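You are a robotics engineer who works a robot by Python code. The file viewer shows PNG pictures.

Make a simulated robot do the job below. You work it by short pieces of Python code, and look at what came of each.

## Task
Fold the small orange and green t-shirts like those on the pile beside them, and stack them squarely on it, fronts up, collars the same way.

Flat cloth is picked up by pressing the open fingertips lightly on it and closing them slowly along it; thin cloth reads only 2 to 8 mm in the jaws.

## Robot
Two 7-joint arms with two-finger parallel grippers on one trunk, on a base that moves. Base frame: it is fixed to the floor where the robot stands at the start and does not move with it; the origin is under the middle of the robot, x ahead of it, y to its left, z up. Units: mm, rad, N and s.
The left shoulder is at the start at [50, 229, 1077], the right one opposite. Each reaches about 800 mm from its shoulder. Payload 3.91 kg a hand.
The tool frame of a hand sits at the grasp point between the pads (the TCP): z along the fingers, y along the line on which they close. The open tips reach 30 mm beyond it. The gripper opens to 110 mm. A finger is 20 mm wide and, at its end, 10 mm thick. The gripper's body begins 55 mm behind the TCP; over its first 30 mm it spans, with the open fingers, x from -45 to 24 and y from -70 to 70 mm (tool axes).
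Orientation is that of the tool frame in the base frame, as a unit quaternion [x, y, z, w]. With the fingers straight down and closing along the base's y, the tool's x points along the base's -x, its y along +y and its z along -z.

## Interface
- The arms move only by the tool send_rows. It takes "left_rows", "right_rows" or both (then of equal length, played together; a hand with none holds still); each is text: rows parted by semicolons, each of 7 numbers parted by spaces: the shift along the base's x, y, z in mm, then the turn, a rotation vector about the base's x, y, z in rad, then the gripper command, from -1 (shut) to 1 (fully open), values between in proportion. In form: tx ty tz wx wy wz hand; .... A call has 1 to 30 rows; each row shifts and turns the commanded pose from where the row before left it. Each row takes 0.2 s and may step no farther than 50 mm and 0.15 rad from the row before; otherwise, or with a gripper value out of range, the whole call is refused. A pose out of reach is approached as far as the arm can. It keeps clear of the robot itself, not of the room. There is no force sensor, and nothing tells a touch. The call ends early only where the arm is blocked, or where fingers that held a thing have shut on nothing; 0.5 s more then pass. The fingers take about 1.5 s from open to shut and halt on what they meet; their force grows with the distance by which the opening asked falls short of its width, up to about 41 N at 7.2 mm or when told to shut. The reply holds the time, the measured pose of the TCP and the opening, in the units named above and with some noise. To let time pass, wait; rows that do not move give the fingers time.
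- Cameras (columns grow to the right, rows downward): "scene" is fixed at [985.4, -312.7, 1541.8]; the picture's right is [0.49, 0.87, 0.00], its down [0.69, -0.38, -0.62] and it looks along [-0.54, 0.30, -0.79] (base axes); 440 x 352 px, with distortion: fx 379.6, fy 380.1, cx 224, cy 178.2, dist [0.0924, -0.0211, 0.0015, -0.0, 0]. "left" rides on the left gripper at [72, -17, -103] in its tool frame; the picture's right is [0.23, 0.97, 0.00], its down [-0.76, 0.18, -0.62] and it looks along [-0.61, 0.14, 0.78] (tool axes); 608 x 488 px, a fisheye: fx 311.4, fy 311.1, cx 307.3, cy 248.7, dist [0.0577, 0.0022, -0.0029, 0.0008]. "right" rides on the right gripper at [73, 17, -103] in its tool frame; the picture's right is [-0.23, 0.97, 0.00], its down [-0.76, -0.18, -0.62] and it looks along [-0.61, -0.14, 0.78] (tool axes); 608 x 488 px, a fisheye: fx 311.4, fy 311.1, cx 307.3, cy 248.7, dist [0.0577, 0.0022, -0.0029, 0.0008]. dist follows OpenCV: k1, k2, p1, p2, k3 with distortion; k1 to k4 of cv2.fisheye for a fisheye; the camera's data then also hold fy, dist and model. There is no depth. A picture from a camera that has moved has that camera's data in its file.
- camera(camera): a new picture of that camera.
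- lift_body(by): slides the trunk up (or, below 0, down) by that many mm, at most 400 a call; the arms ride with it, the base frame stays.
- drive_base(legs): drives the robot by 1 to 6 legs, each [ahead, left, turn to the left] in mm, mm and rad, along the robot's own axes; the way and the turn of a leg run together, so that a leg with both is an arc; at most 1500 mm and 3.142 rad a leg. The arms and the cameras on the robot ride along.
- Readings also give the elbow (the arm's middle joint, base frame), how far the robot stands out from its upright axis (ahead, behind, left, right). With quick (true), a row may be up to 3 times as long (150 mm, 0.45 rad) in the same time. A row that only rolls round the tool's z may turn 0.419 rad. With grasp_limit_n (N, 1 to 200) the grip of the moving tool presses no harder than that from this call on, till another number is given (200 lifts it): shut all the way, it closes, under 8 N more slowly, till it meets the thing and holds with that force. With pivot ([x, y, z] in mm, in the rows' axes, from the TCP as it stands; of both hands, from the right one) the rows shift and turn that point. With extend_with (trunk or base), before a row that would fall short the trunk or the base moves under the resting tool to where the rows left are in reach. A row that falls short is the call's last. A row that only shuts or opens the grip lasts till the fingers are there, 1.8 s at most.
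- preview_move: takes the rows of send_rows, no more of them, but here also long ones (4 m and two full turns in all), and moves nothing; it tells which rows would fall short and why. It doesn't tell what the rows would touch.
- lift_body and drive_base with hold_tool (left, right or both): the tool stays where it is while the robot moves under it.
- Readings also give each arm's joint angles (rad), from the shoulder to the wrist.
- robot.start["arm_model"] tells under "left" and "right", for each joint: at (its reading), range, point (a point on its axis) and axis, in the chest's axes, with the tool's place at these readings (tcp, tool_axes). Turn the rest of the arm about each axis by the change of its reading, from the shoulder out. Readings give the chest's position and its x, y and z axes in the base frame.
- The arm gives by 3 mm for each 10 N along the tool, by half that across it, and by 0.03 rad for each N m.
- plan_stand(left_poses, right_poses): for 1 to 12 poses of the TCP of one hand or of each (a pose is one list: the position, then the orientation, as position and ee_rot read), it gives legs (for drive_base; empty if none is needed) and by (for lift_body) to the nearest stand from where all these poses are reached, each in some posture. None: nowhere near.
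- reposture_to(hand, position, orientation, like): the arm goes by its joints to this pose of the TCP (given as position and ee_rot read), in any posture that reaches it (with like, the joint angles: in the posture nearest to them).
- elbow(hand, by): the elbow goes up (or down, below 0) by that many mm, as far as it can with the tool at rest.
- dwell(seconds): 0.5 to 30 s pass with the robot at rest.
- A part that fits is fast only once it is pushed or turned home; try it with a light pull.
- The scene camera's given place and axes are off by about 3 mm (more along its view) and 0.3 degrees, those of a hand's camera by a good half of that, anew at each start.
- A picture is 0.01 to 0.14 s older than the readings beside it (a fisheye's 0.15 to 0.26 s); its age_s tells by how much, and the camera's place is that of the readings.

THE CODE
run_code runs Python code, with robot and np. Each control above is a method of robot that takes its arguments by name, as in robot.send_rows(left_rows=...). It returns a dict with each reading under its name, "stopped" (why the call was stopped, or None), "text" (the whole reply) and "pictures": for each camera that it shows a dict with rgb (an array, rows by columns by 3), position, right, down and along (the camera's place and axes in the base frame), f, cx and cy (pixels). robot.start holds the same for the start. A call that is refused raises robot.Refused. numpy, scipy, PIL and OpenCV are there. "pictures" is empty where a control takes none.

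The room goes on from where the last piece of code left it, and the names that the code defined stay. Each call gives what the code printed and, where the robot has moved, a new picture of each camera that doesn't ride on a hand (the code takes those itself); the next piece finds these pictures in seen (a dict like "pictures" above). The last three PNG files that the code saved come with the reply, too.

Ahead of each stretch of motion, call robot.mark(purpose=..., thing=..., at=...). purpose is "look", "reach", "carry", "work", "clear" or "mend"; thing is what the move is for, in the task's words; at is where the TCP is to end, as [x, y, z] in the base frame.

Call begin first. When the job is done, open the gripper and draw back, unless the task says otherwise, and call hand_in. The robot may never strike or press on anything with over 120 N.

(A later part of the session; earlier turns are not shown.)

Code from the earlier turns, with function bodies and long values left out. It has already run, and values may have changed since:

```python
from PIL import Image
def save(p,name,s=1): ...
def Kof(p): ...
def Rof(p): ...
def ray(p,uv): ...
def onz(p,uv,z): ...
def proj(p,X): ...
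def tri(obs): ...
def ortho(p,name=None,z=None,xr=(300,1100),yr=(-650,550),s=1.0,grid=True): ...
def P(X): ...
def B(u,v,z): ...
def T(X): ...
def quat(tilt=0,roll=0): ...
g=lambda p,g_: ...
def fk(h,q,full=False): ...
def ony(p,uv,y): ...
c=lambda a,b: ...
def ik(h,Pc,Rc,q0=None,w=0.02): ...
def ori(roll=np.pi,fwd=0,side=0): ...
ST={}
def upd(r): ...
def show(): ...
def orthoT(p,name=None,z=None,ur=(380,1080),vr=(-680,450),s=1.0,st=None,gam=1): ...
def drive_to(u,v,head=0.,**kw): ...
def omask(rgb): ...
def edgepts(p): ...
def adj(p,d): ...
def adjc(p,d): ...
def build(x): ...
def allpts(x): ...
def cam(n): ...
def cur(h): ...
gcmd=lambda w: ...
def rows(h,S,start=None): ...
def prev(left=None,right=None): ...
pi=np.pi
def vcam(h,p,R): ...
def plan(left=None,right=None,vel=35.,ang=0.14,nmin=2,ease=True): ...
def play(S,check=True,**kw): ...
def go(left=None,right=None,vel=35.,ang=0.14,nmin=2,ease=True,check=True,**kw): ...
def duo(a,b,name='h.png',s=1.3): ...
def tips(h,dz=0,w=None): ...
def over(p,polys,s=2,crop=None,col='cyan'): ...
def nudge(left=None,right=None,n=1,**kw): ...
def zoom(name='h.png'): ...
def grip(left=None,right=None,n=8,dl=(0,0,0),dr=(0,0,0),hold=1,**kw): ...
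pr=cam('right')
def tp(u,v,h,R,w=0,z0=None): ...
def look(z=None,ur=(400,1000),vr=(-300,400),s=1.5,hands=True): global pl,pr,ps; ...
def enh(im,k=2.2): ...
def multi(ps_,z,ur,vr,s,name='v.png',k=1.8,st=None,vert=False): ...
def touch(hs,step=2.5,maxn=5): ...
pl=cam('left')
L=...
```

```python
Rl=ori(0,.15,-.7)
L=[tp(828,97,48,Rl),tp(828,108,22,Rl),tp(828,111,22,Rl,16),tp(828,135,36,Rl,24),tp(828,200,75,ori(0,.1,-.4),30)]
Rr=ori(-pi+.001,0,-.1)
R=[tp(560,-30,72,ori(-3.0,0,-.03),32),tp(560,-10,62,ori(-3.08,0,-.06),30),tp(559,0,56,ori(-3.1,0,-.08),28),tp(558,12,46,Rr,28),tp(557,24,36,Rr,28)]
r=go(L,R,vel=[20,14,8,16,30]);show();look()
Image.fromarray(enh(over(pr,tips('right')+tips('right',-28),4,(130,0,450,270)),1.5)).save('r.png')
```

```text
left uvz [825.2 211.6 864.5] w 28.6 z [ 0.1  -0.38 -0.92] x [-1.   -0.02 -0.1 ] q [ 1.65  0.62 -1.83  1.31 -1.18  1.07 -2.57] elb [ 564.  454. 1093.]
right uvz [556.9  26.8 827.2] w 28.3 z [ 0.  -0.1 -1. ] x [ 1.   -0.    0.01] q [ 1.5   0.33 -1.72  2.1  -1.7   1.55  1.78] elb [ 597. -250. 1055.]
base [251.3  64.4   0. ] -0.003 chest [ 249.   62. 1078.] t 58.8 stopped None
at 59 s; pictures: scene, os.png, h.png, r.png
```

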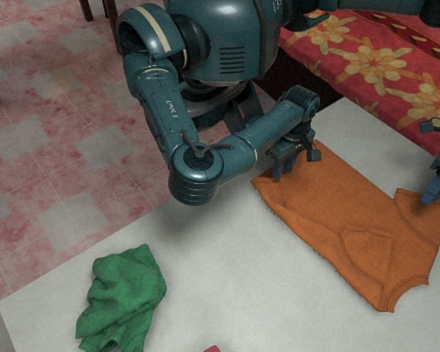

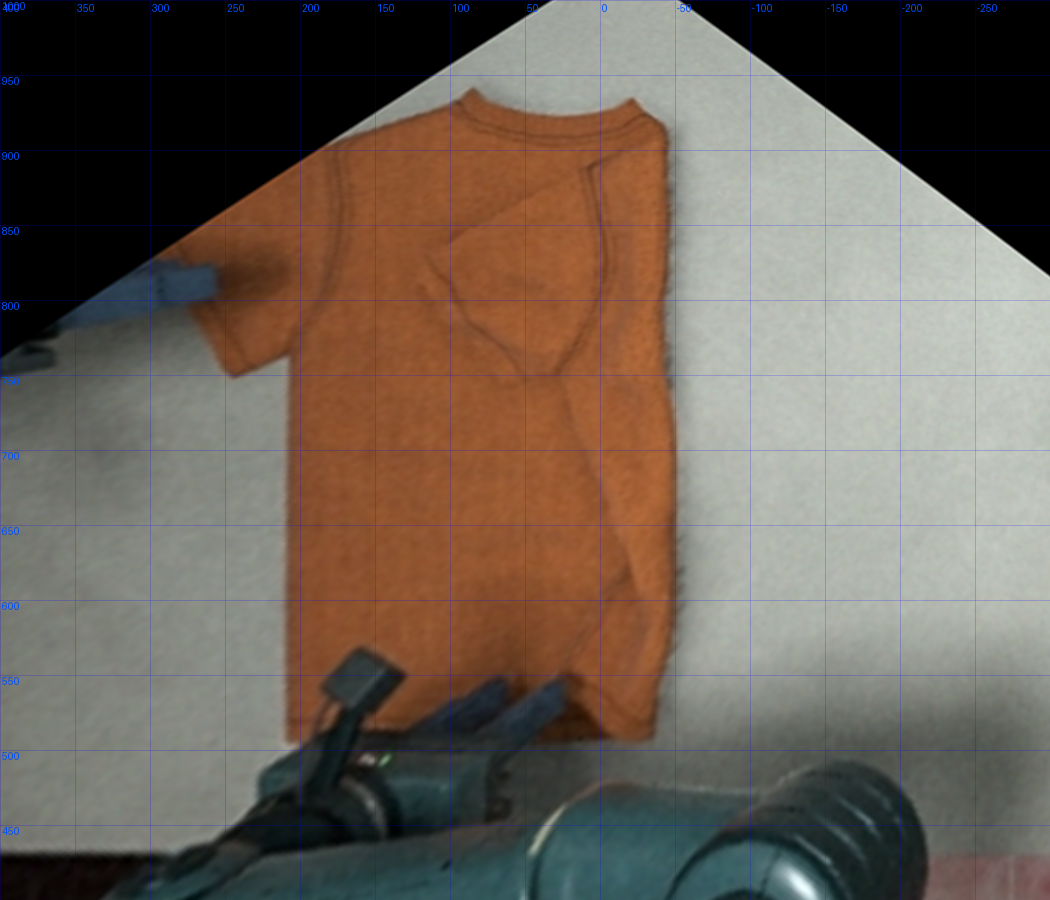

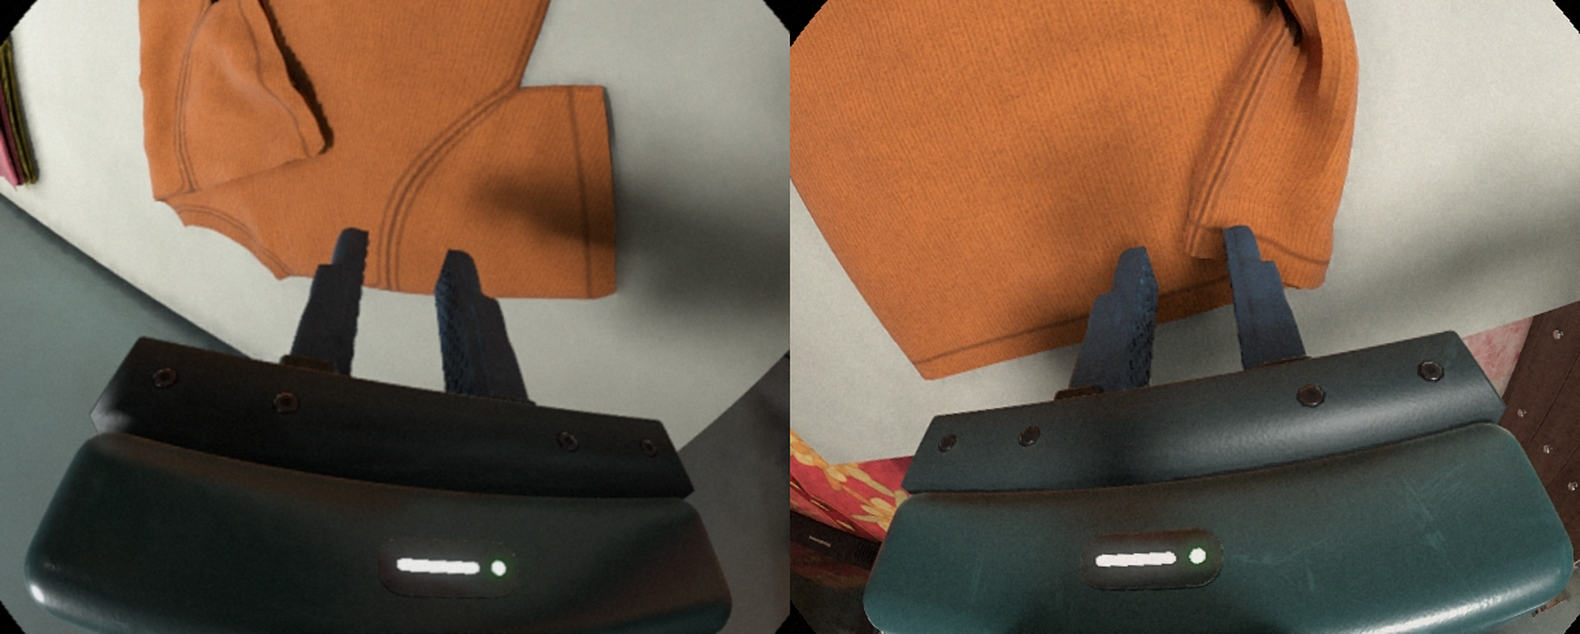

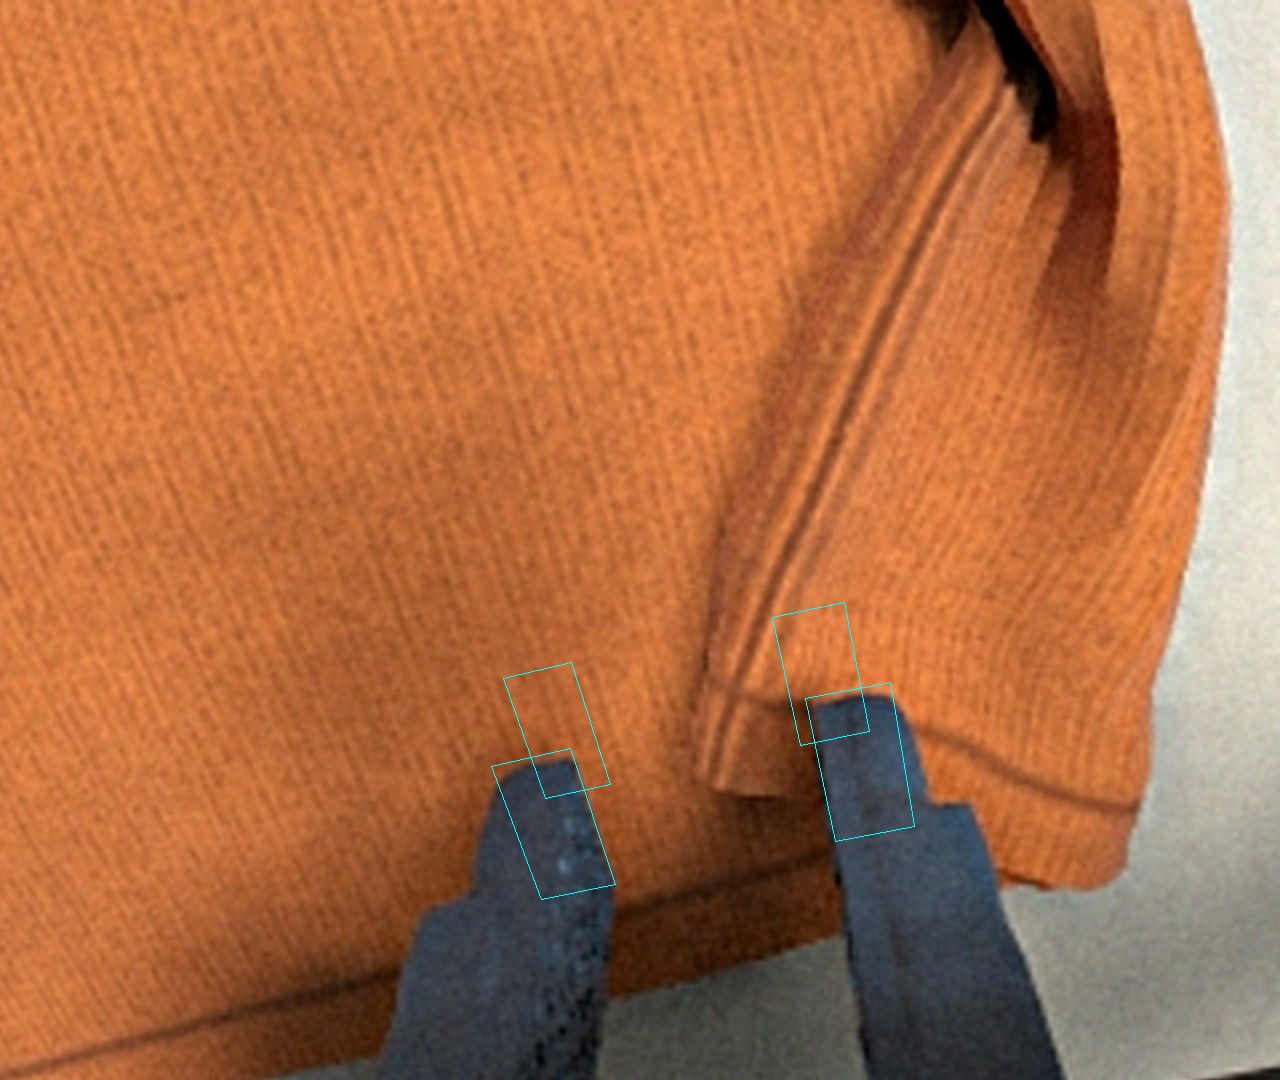

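```python
nudge(right=(-1,-6,-29),n=3);print(ST['right_position'])
lag=touch(['right'],2.5)
nudge(right=(0,0,lag['right']+2.5));print(ST['right_position'])
r=grip(right=0,n=6,dr=(0,-9,0));show()
pr=cam('right');Image.fromarray(enh(over(pr,[],4,(130,0,450,270)),1.5)).save('r.png')
```

```text
[547.7, 101.3, 798.5]
{'right': (795.1, 0)}
{'right': (793.5, 0.9)}
{'right': (793.0, 2.9)}
[547.3, 101.6, 795.6]
left uvz [825.1 211.4 864.3] w 28.6 z [ 0.1  -0.39 -0.92] x [-1.   -0.02 -0.1 ] q [ 1.65  0.62 -1.83  1.31 -1.18  1.07 -2.57] elb [ 564.  454. 1092.]
right uvz [556.   11.4 796.1] w 2.9 z [ 0.   -0.1  -0.99] x [1. 0. 0.] q [ 1.45  0.38 -1.78  2.1  -1.78  1.51  1.76] elb [ 591. -263. 1038.]
base [251.3  64.4   0. ] -0.003 chest [ 249.   62. 1078.] t 63.3 stopped None
at 63 s; pictures: scene, r.png
```

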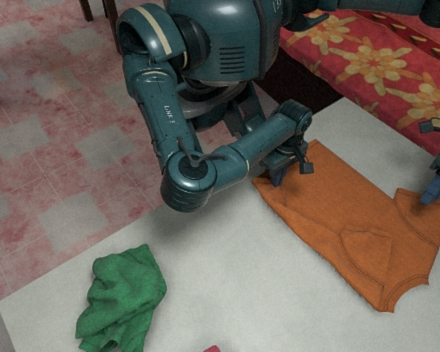

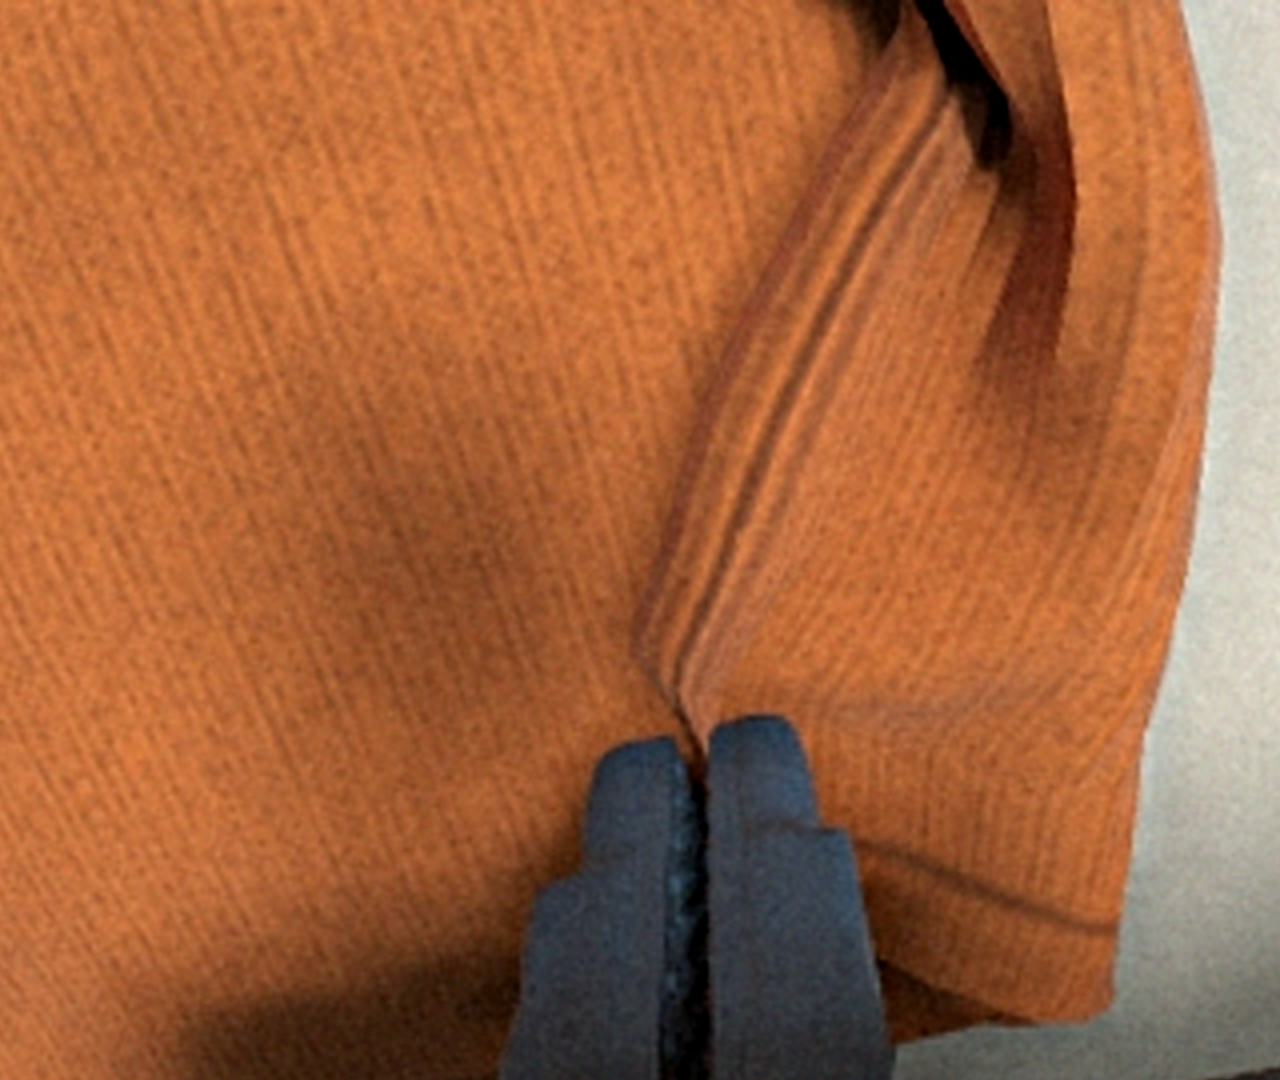

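```python
R=[tp(546,10,20,ori(-pi+.001,0,-.25)),tp(517,14,18,ori(-pi+.001,0,-.45))]
r=go(right=R,vel=12);show();look()
```

```text
left uvz [825.1 211.3 864.5] w 28.6 z [ 0.1  -0.39 -0.92] x [-1.   -0.02 -0.1 ] q [ 1.65  0.62 -1.82  1.31 -1.18  1.07 -2.56] elb [ 564.  454. 1091.]
right uvz [516.9  27.1 806.3] w 2.9 z [-0.   -0.43 -0.9 ] x [ 1. -0. -0.] q [ 1.55  0.05 -1.88  1.99 -1.55  1.71  1.95] elb [ 609. -164. 1062.]
base [251.3  64.4   0. ] -0.003 chest [ 249.   62. 1075.] t 65.1 stopped None
at 65 s; pictures: scene, os.png, h.png
```

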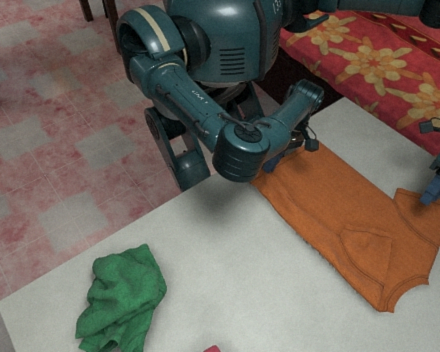

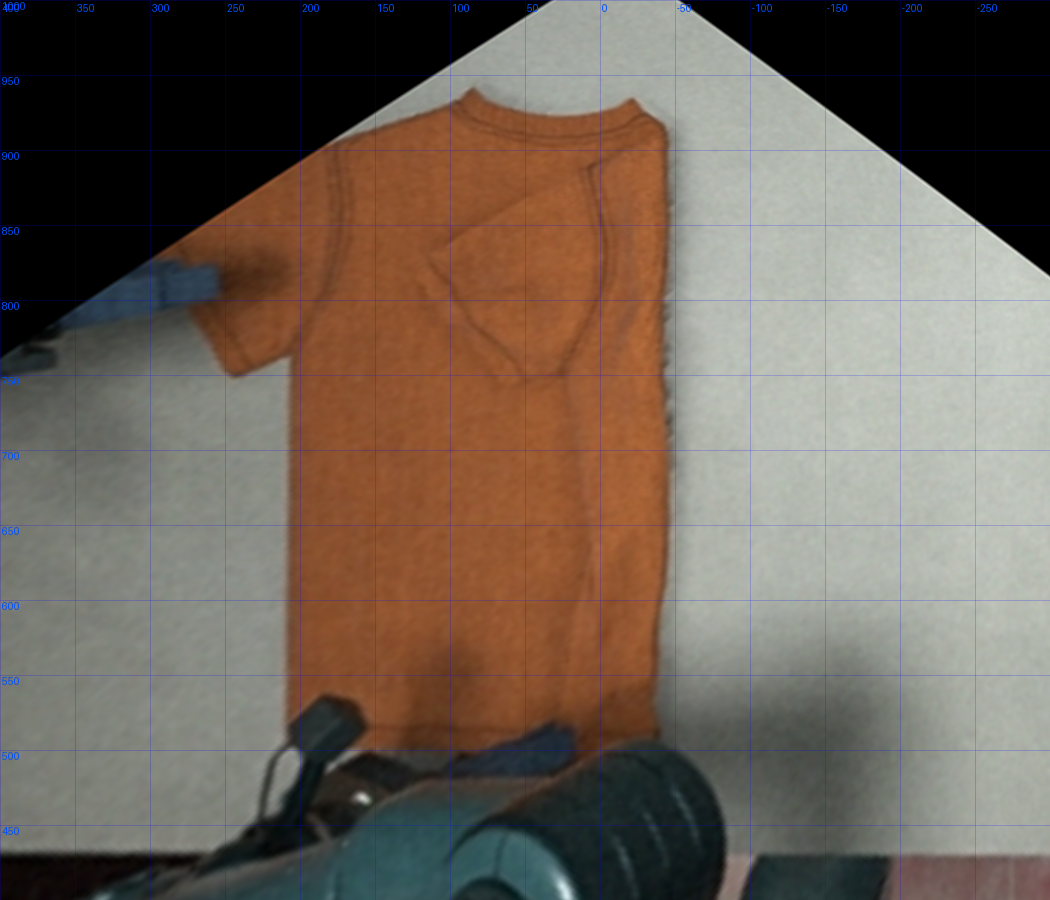

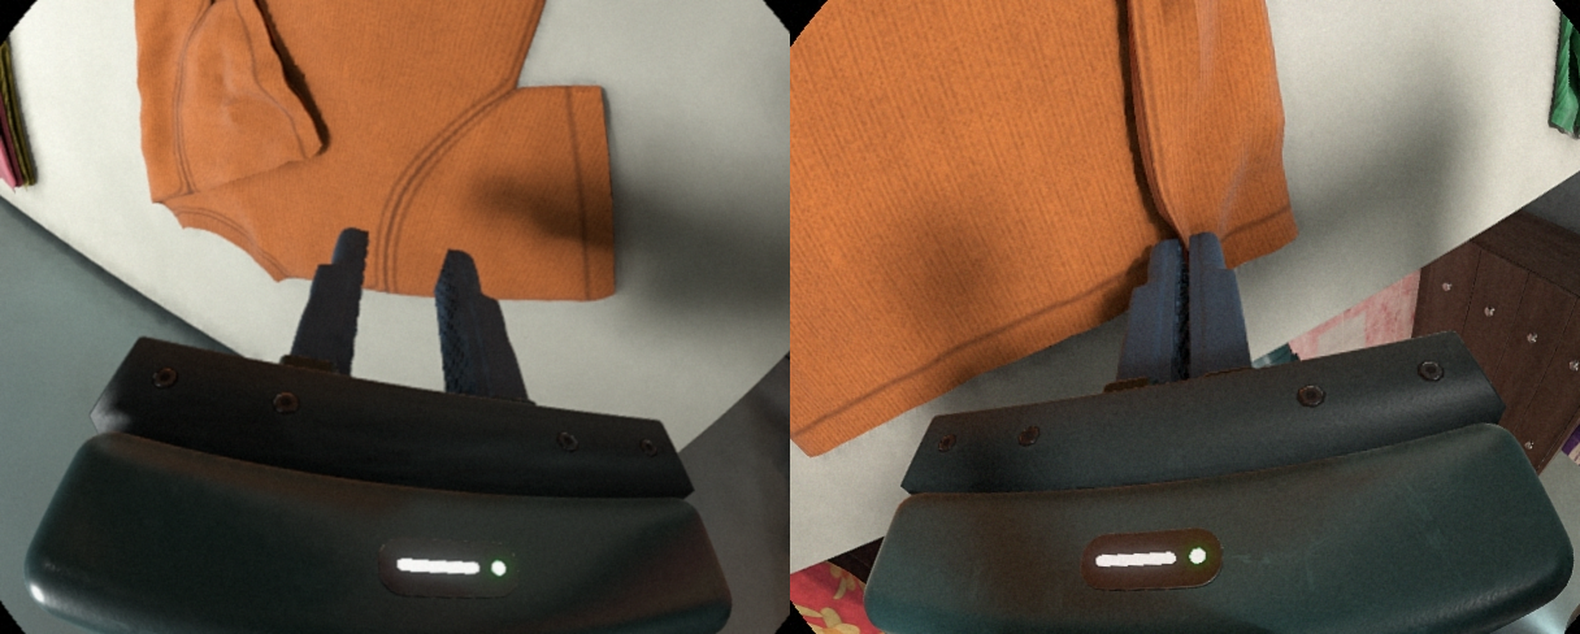

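```python
print(T(onz(pl,[[614/1.3,296/1.3],[602/1.3,86/1.3],[516/1.3,89/1.3]],764)).round(),T(onz(pr,[[(808-790.4)/1.3,455/1.3]],764)).round())
Rr=ori(-pi+.001,0,-.45)
R=[tp(517,18,19,Rr,18),tp(517,40,36,ori(-pi+.001,0,-.35),26),tp(517,130,52,ori(-pi+.001,0,-.15),28),tp(516,199,34,ori(-pi+.001,0,-.05),28)]
L=[tp(829,215,72,ori(0,.1,-.36),28),tp(830,235,66,ori(0,.09,-.3),28),tp(832,275,50,ori(0,.07,-.18),28),tp(834,296,34,ori(0,.05,-.08),28)]
robot.mark(purpose='reach',thing='orange t-shirt, left sleeve and hem corner',at=list(B(*L[-1][0])))
r=go(L,R,vel=[4,18,32,28]);show()
def hov(dzl,dzr,name='h.png'):
    global pl,pr
    pl=cam('left');pr=cam('right')
    Image.fromarray(enh(np.hstack([over(pl,tips('left')+tips('left',dzl),4,(220,110,430,290)),over(pr,tips('right')+tips('right',dzr),4,(200,110,410,290))]),1.4)).save(name)
hov(-30,-30)
```

```text
[[845. 298. 764.]
 [753. 246. 764.]
 [768. 211. 764.]] [[505. 203. 764.]]
left uvz [832.6 298.4 824.4] w 28.6 z [ 0.05 -0.08 -1.  ] x [-1.   -0.01 -0.05] q [ 1.66  0.6  -1.94  1.2  -1.33  1.21 -2.6 ] elb [ 566.  451. 1090.]
right uvz [516.1 201.1 824.4] w 28.6 z [ 0.   -0.05 -1.  ] x [1. 0. 0.] q [ 1.49 -0.23 -1.71  1.67 -1.64  1.51  1.9 ] elb [ 595.  -77. 1049.]
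base [251.3  64.4   0. ] -0.003 chest [ 249.   62. 1075.] t 67.9 stopped None
at 68 s; pictures: scene, h.png
```

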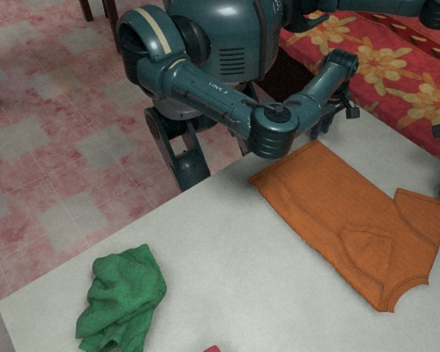

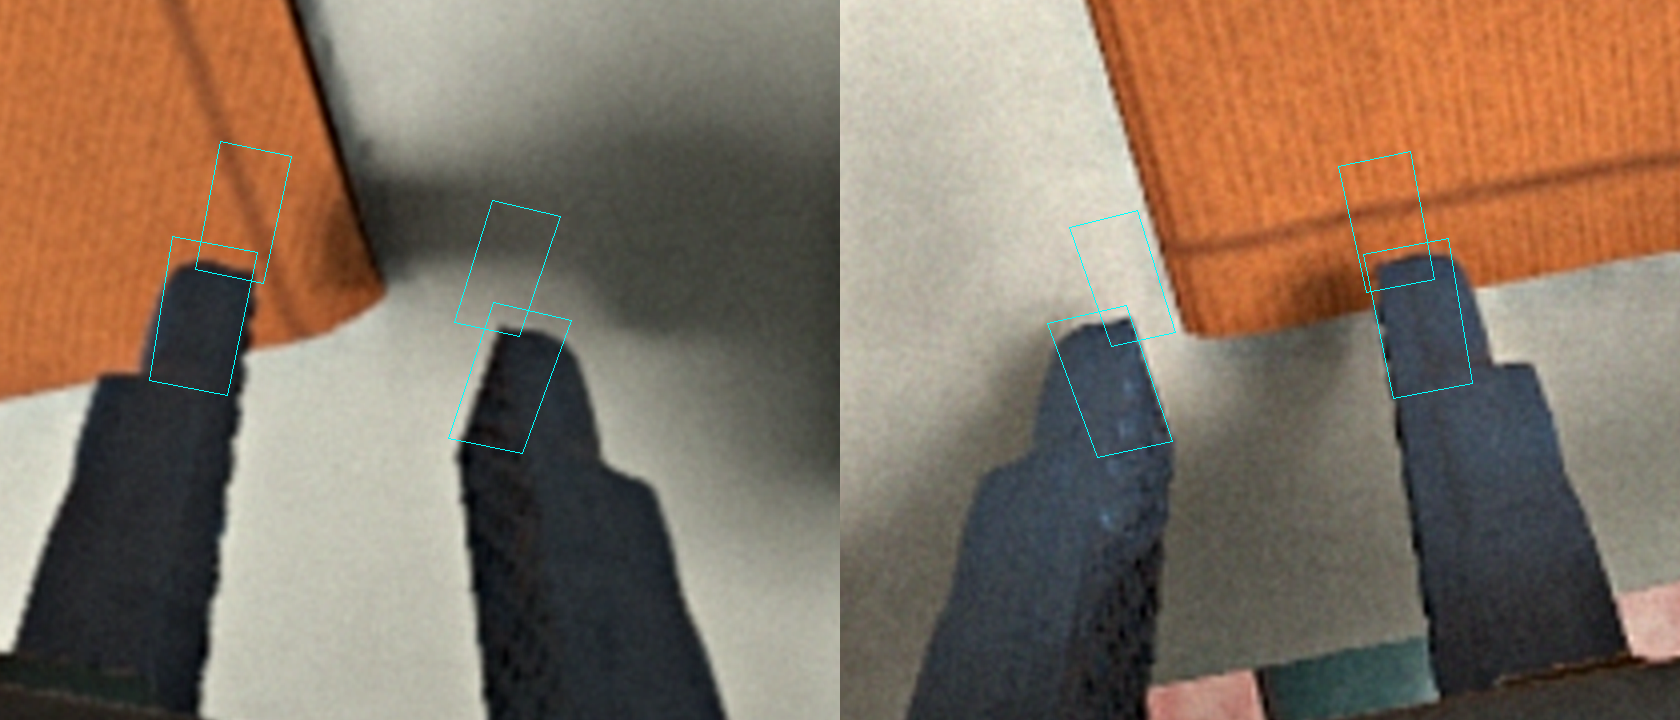

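```python
nudge(left=(3,-2,-30),right=(2,9,-30.5),n=3);print(ST['left_position'],ST['right_position'])
lag=touch(['left','right'],2.5);hov(0,0)
```

```text
[783.4, 414.7, 794.5] [482.3, 282.9, 794.9]
{'left': (792.1, 0.1), 'right': (792.2, 0)}
{'left': (791.2, 1.7), 'right': (791.1, 1.4)}
at 71 s; pictures: scene, h.png
```

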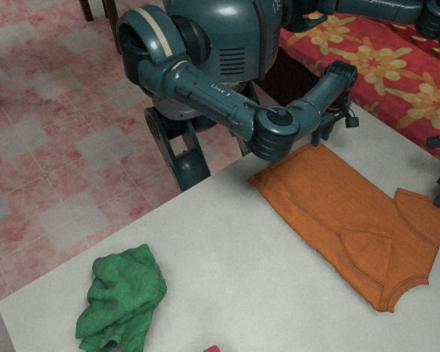

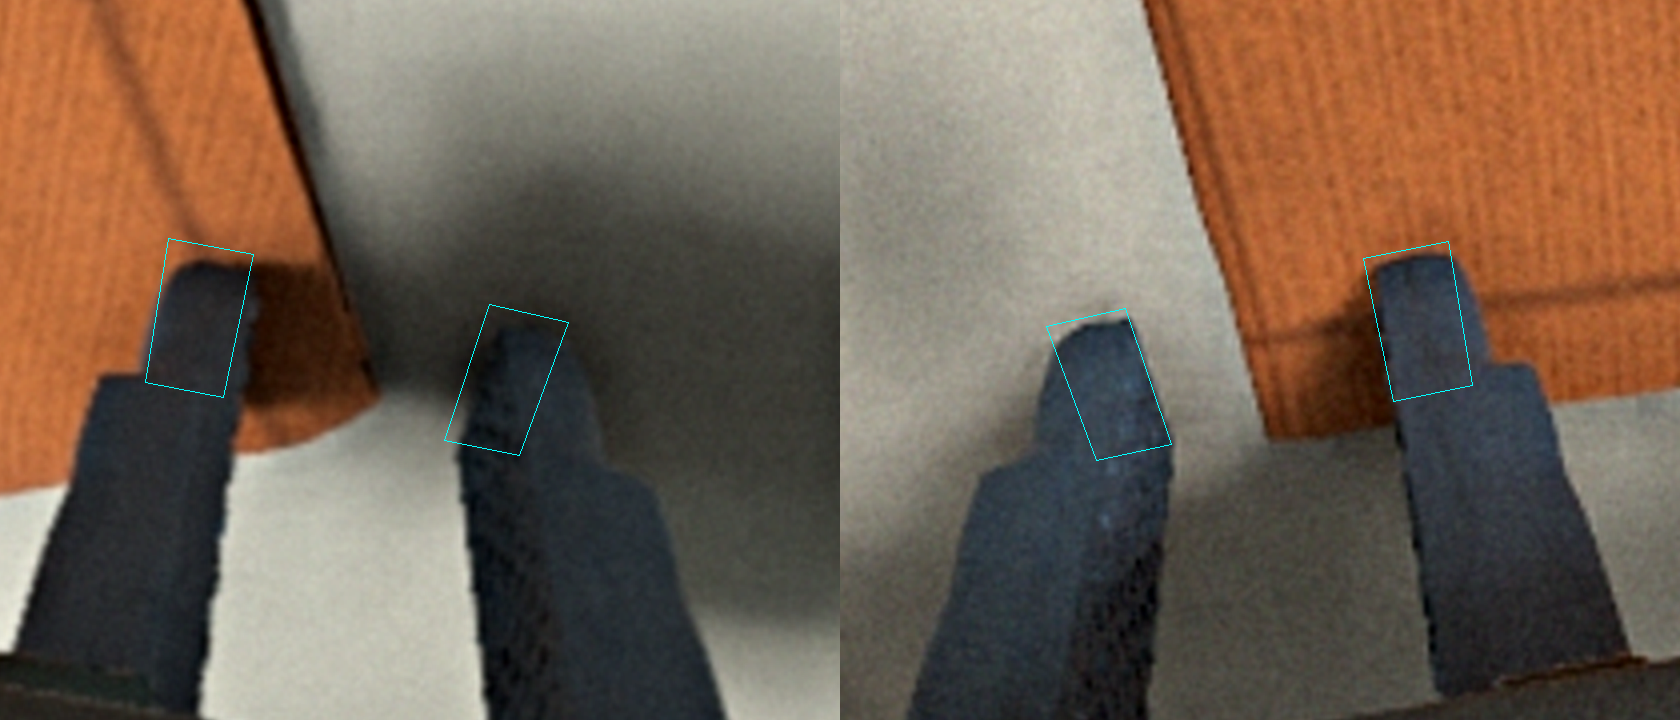

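```python
r=grip(0,0,n=7,dl=(0,-12,-.5),dr=(0,-12,-.3));show();hov(0,0)
```

```text
left uvz [835.3 284.6 791.1] w 2.2 z [ 0.05 -0.08 -1.  ] x [-1.   -0.   -0.05] q [ 1.59  0.55 -1.96  1.14 -1.34  1.15 -2.59] elb [ 575.  435. 1075.]
right uvz [517.  198.8 791.5] w 0.0 z [ 0.   -0.05 -1.  ] x [1. 0. 0.] q [ 1.44 -0.23 -1.78  1.64 -1.7   1.45  1.89] elb [ 593.  -78. 1034.]
base [251.3  64.4   0. ] -0.003 chest [ 249.   62. 1078.] t 72.5 stopped None
at 72 s; pictures: scene, h.png
```

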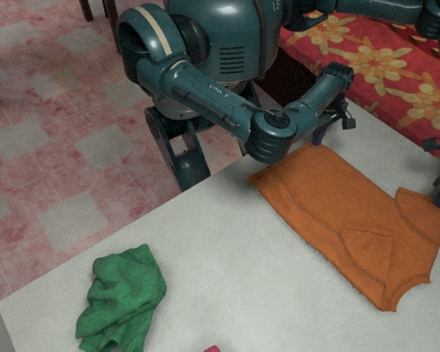

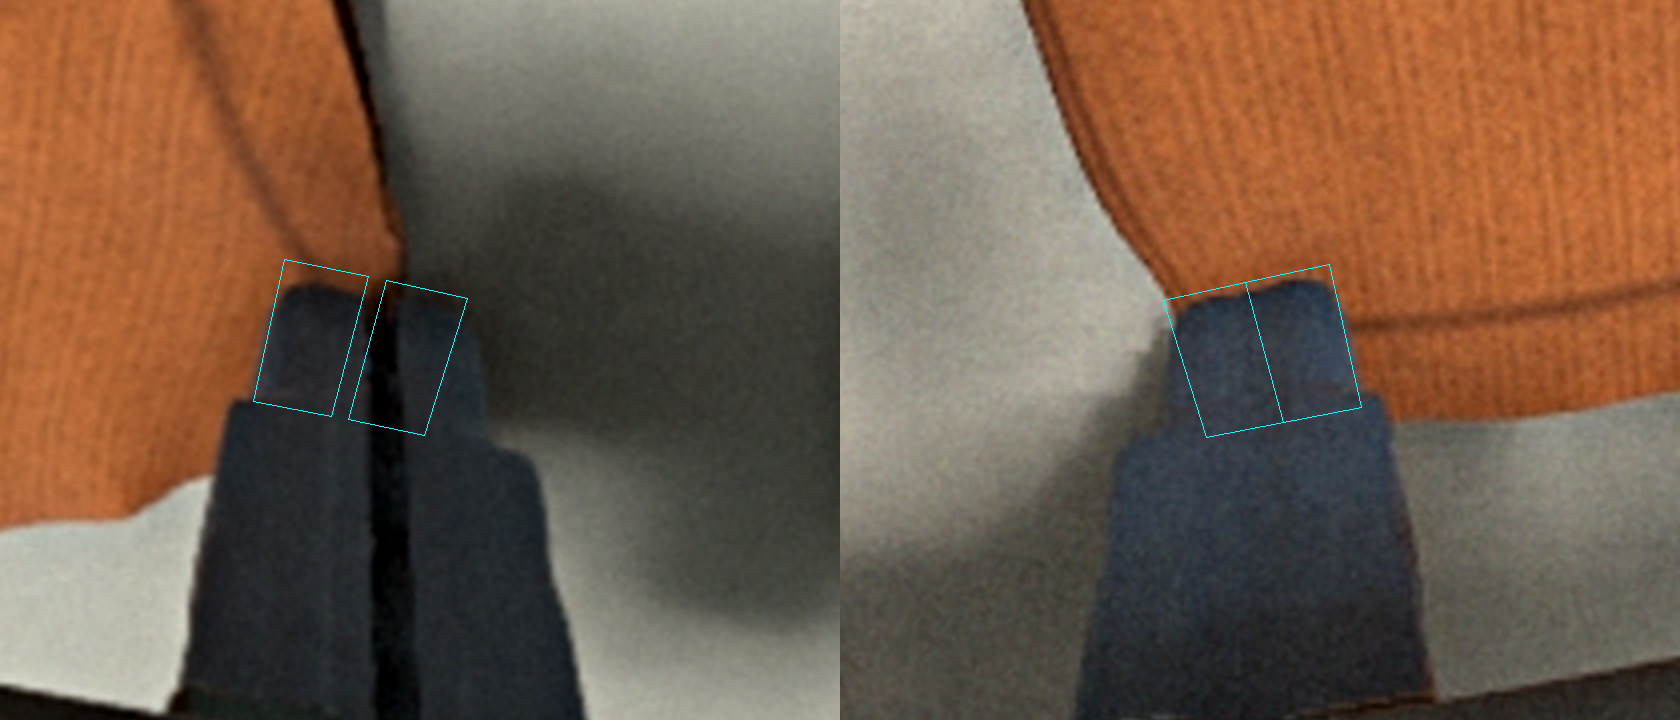

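```python
robot.mark(purpose='mend',thing='orange t-shirt, left hem corner',at=list(B(517,190,792)))
Rr=ori(-pi+.001,0,-.02)
r=go(right=[tp(517,196,10,Rr,4),tp(517,190,13,Rr,28),tp(517,190,12,Rr,28)],vel=[8,3,2]);show();hov(0,-10)
```

```text
left uvz [835.4 284.3 791.1] w 2.2 z [ 0.05 -0.08 -1.  ] x [-1.   -0.   -0.05] q [ 1.59  0.55 -1.96  1.14 -1.34  1.15 -2.59] elb [ 575.  435. 1075.]
right uvz [517.4 190.  802. ] w 27.8 z [-0.   -0.03 -1.  ] x [ 1. -0. -0.] q [ 1.46 -0.19 -1.76  1.7  -1.7   1.45  1.91] elb [ 597.  -90. 1039.]
base [251.3  64.4   0. ] -0.003 chest [ 249.   62. 1077.] t 73.5 stopped None
at 74 s; pictures: scene, h.png
```

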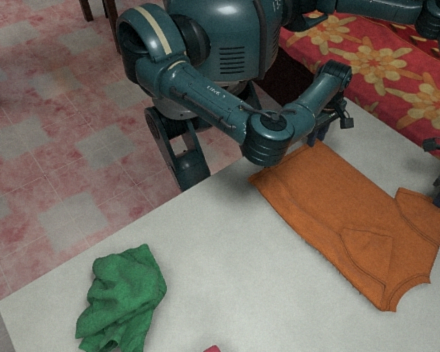

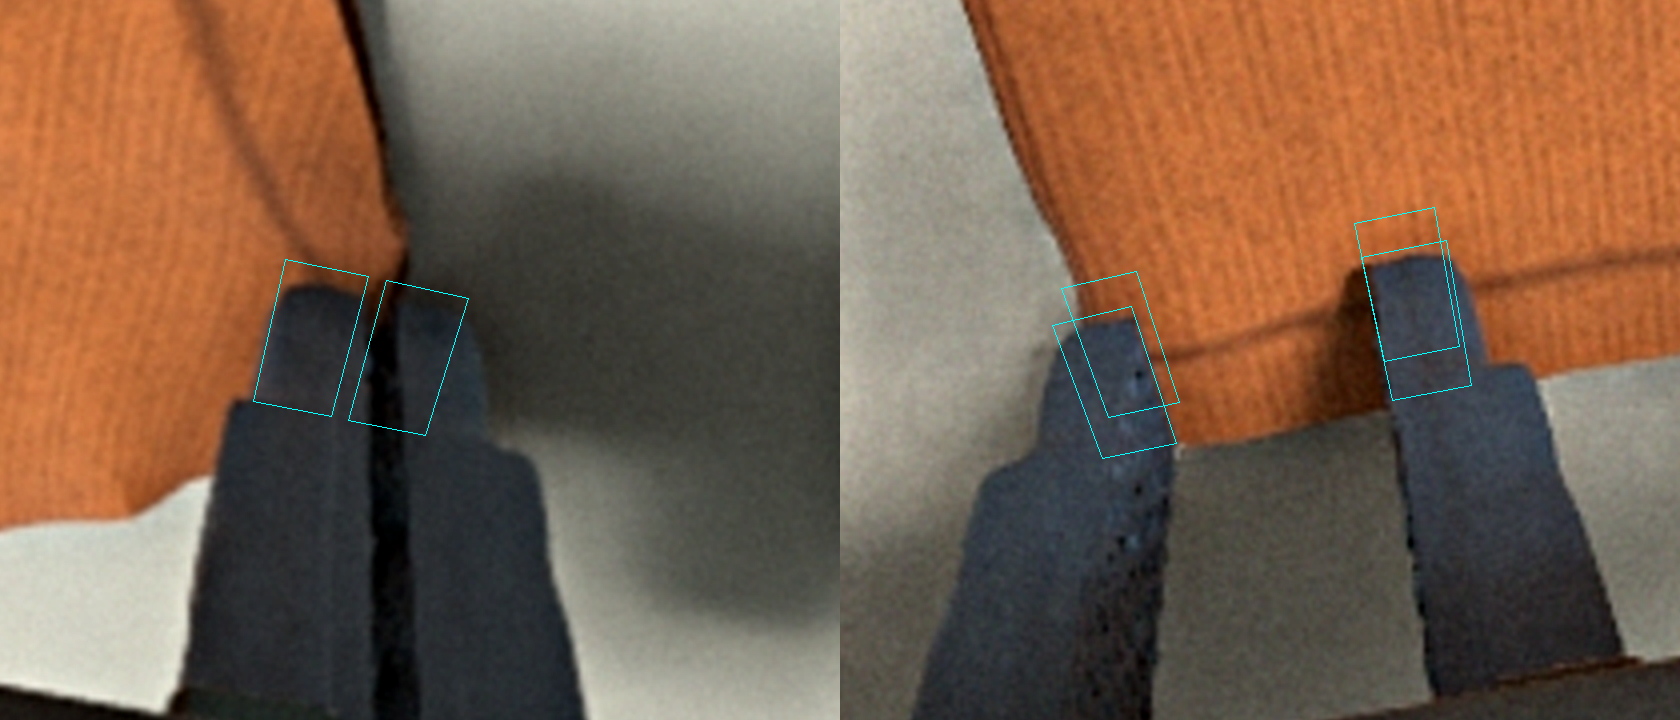

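```python
nudge(right=(-1,2,-14),n=2);print(ST['right_position'])
r=grip(right=0,n=7,dr=(0,-11,0));show();hov(0,0)
```

```text
[483.6, 264.3, 791.3]
left uvz [835.3 284.  791.1] w 2.2 z [ 0.05 -0.08 -1.  ] x [-1.   -0.   -0.05] q [ 1.59  0.55 -1.96  1.14 -1.34  1.15 -2.59] elb [ 575.  435. 1075.]
right uvz [516.3 182.4 791. ] w 4.4 z [-0.01 -0.02 -1.  ] x [ 1.   -0.   -0.01] q [ 1.44 -0.16 -1.78  1.73 -1.72  1.42  1.92] elb [ 599.  -99. 1033.]
base [251.3  64.4   0. ] -0.003 chest [ 249.   62. 1078.] t 76.0 stopped None
at 76 s; pictures: scene, h.png
```

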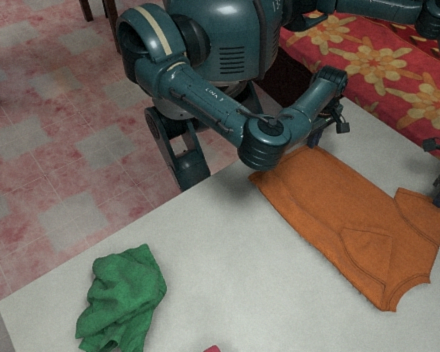

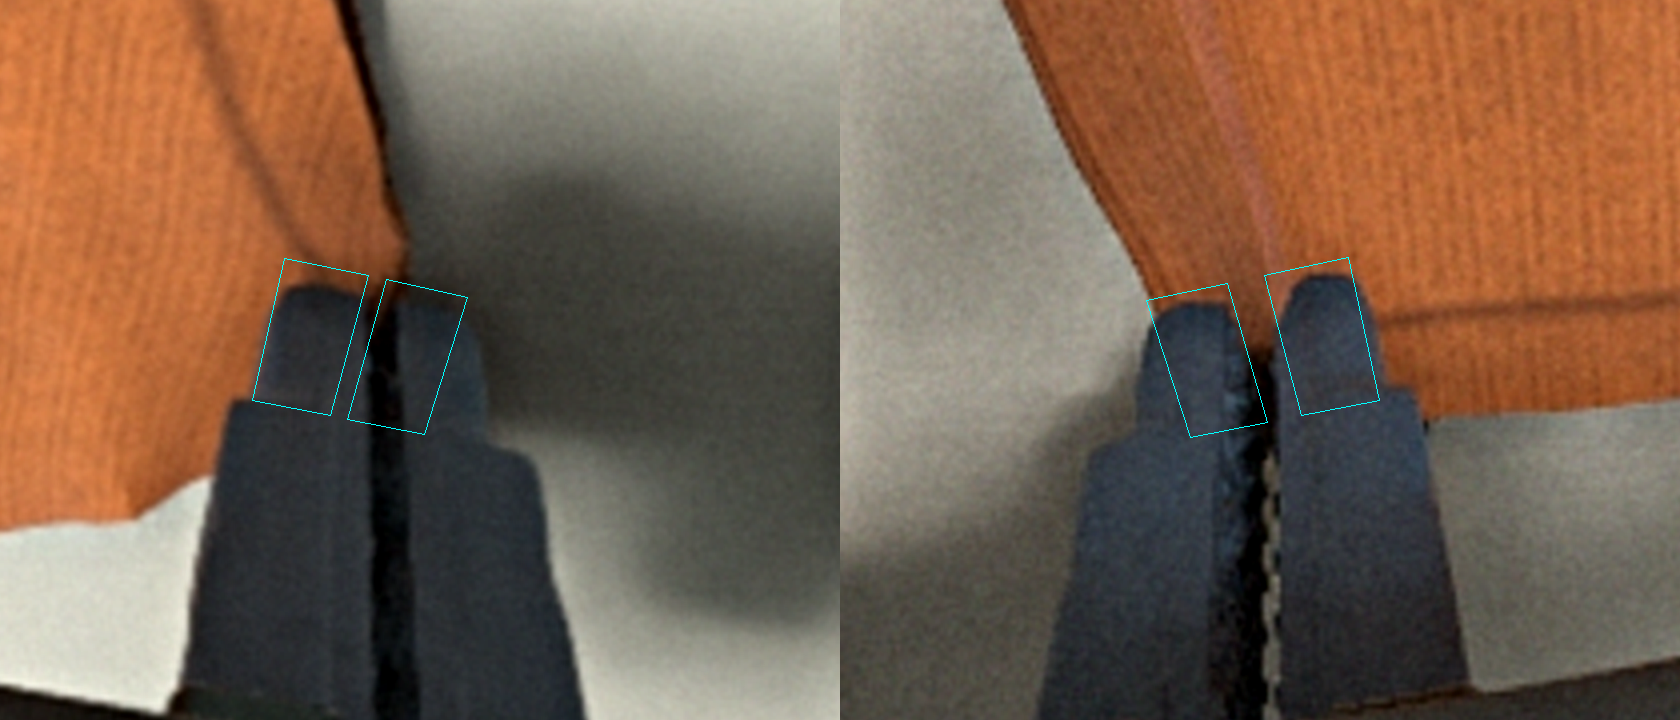

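```python
Lo=lambda f,s: ori(0,f,s)
Ro=lambda s: ori(-pi+.001,0,s)
L1=[tp(835,255,55,Lo(.1,-.05)),tp(834,200,108,Lo(.15,0)),tp(833,141,124,Lo(.2,.05)),tp(832,88,110,Lo(.28,.1)),tp(831,48,80,Lo(.33,.14))]
R1=[tp(516,172,18,Ro(.1)),tp(516,157,31,Ro(.25)),tp(516,139,36,Ro(.4)),tp(516,124,33,Ro(.5)),tp(516,113,27,Ro(.6))]
L2=[tp(831,22,45,Lo(.35,.16)),tp(831,12,26,Lo(.36,.17))]
R2=[tp(516,107,22,Ro(.65)),tp(516,104,20,Ro(.7))]
print(prev(L1+L2,R1+R2))
robot.mark(purpose='work',thing='orange t-shirt, fold the left side in',at=list(B(*L2[-1][0])))
r=go(L1,R1,vel=20);show();look()
```

```text
every row is in reach
left uvz [821.7  44.  867.3] w 2.1 z [ 0.33  0.14 -0.93] x [-0.94  0.03 -0.33] q [ 1.77 -0.04 -2.01  1.14 -1.57  1.25 -1.96] elb [ 604.  261. 1129.]
right uvz [516.   93.7 809.3] w 4.2 z [ 0.    0.56 -0.83] x [1.   0.   0.01] q [ 1.28  0.53 -1.74  2.29 -2.13  0.93  1.85] elb [ 563. -308.  995.]
base [251.3  64.4   0. ] -0.003 chest [ 249.   62. 1077.] t 79.8 stopped None
at 81 s; pictures: scene, os.png, h.png
```

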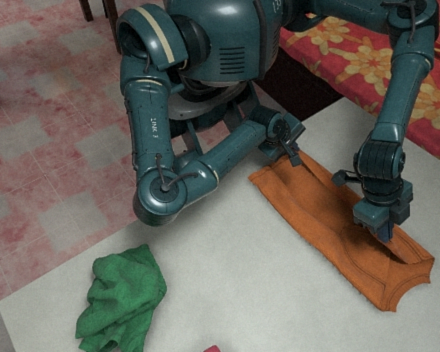

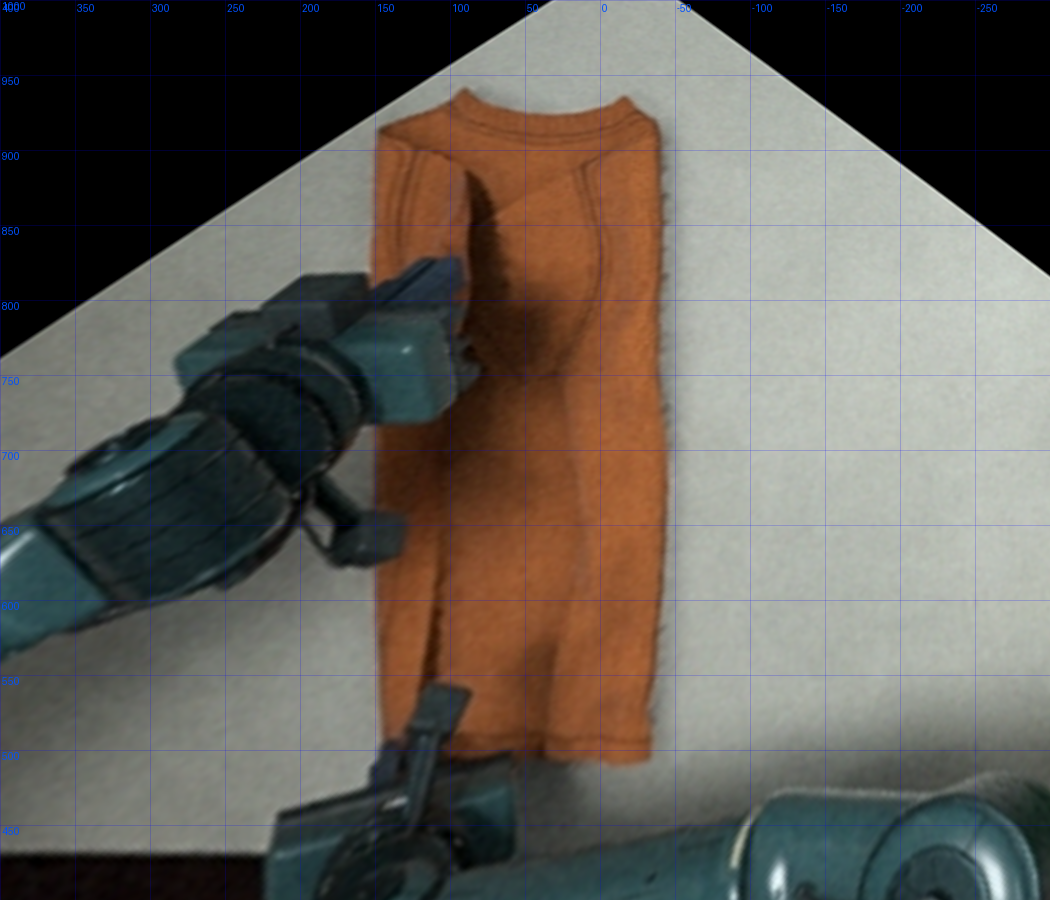

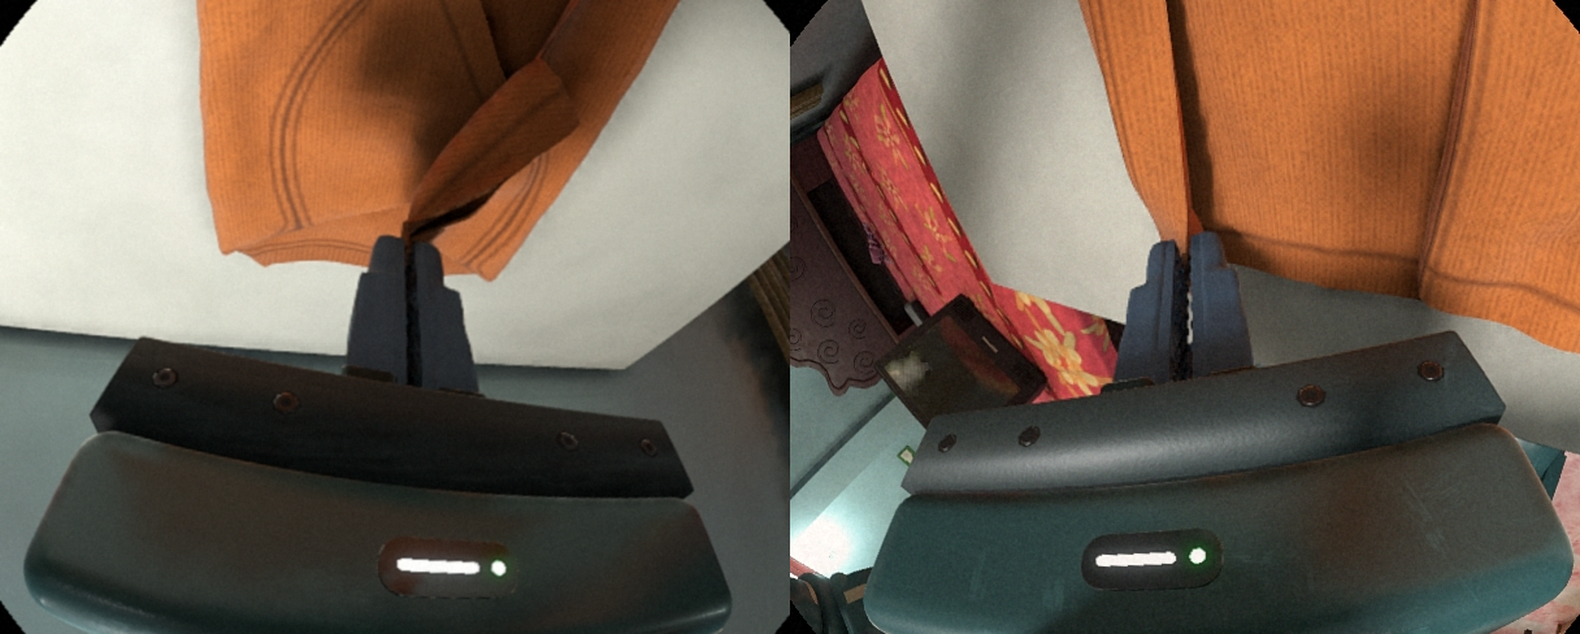

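```python
L2=[tp(831,16,54,Lo(.36,.14)),tp(831,-3,26,Lo(.4,.14))]
R2=[tp(516,104,23,Ro(.66)),tp(516,96,20,Ro(.72))]
r=go(L2,R2,vel=16);show();look()
```

```text
left uvz [818.8  -6.9 813.7] w 2.1 z [ 0.38  0.14 -0.91] x [-0.92  0.02 -0.39] q [ 1.64 -0.21 -2.07  0.97 -1.65  1.18 -1.87] elb [ 600.  208. 1089.]
right uvz [516.8  76.6 803.3] w 4.1 z [ 0.    0.66 -0.75] x [1. 0. 0.] q [ 1.23  0.68 -1.77  2.32 -2.18  0.75  1.76] elb [ 536. -346.  988.]
base [251.3  64.4   0. ] -0.003 chest [ 249.   62. 1077.] t 82.8 stopped None
at 83 s; pictures: scene, os.png, h.png
```

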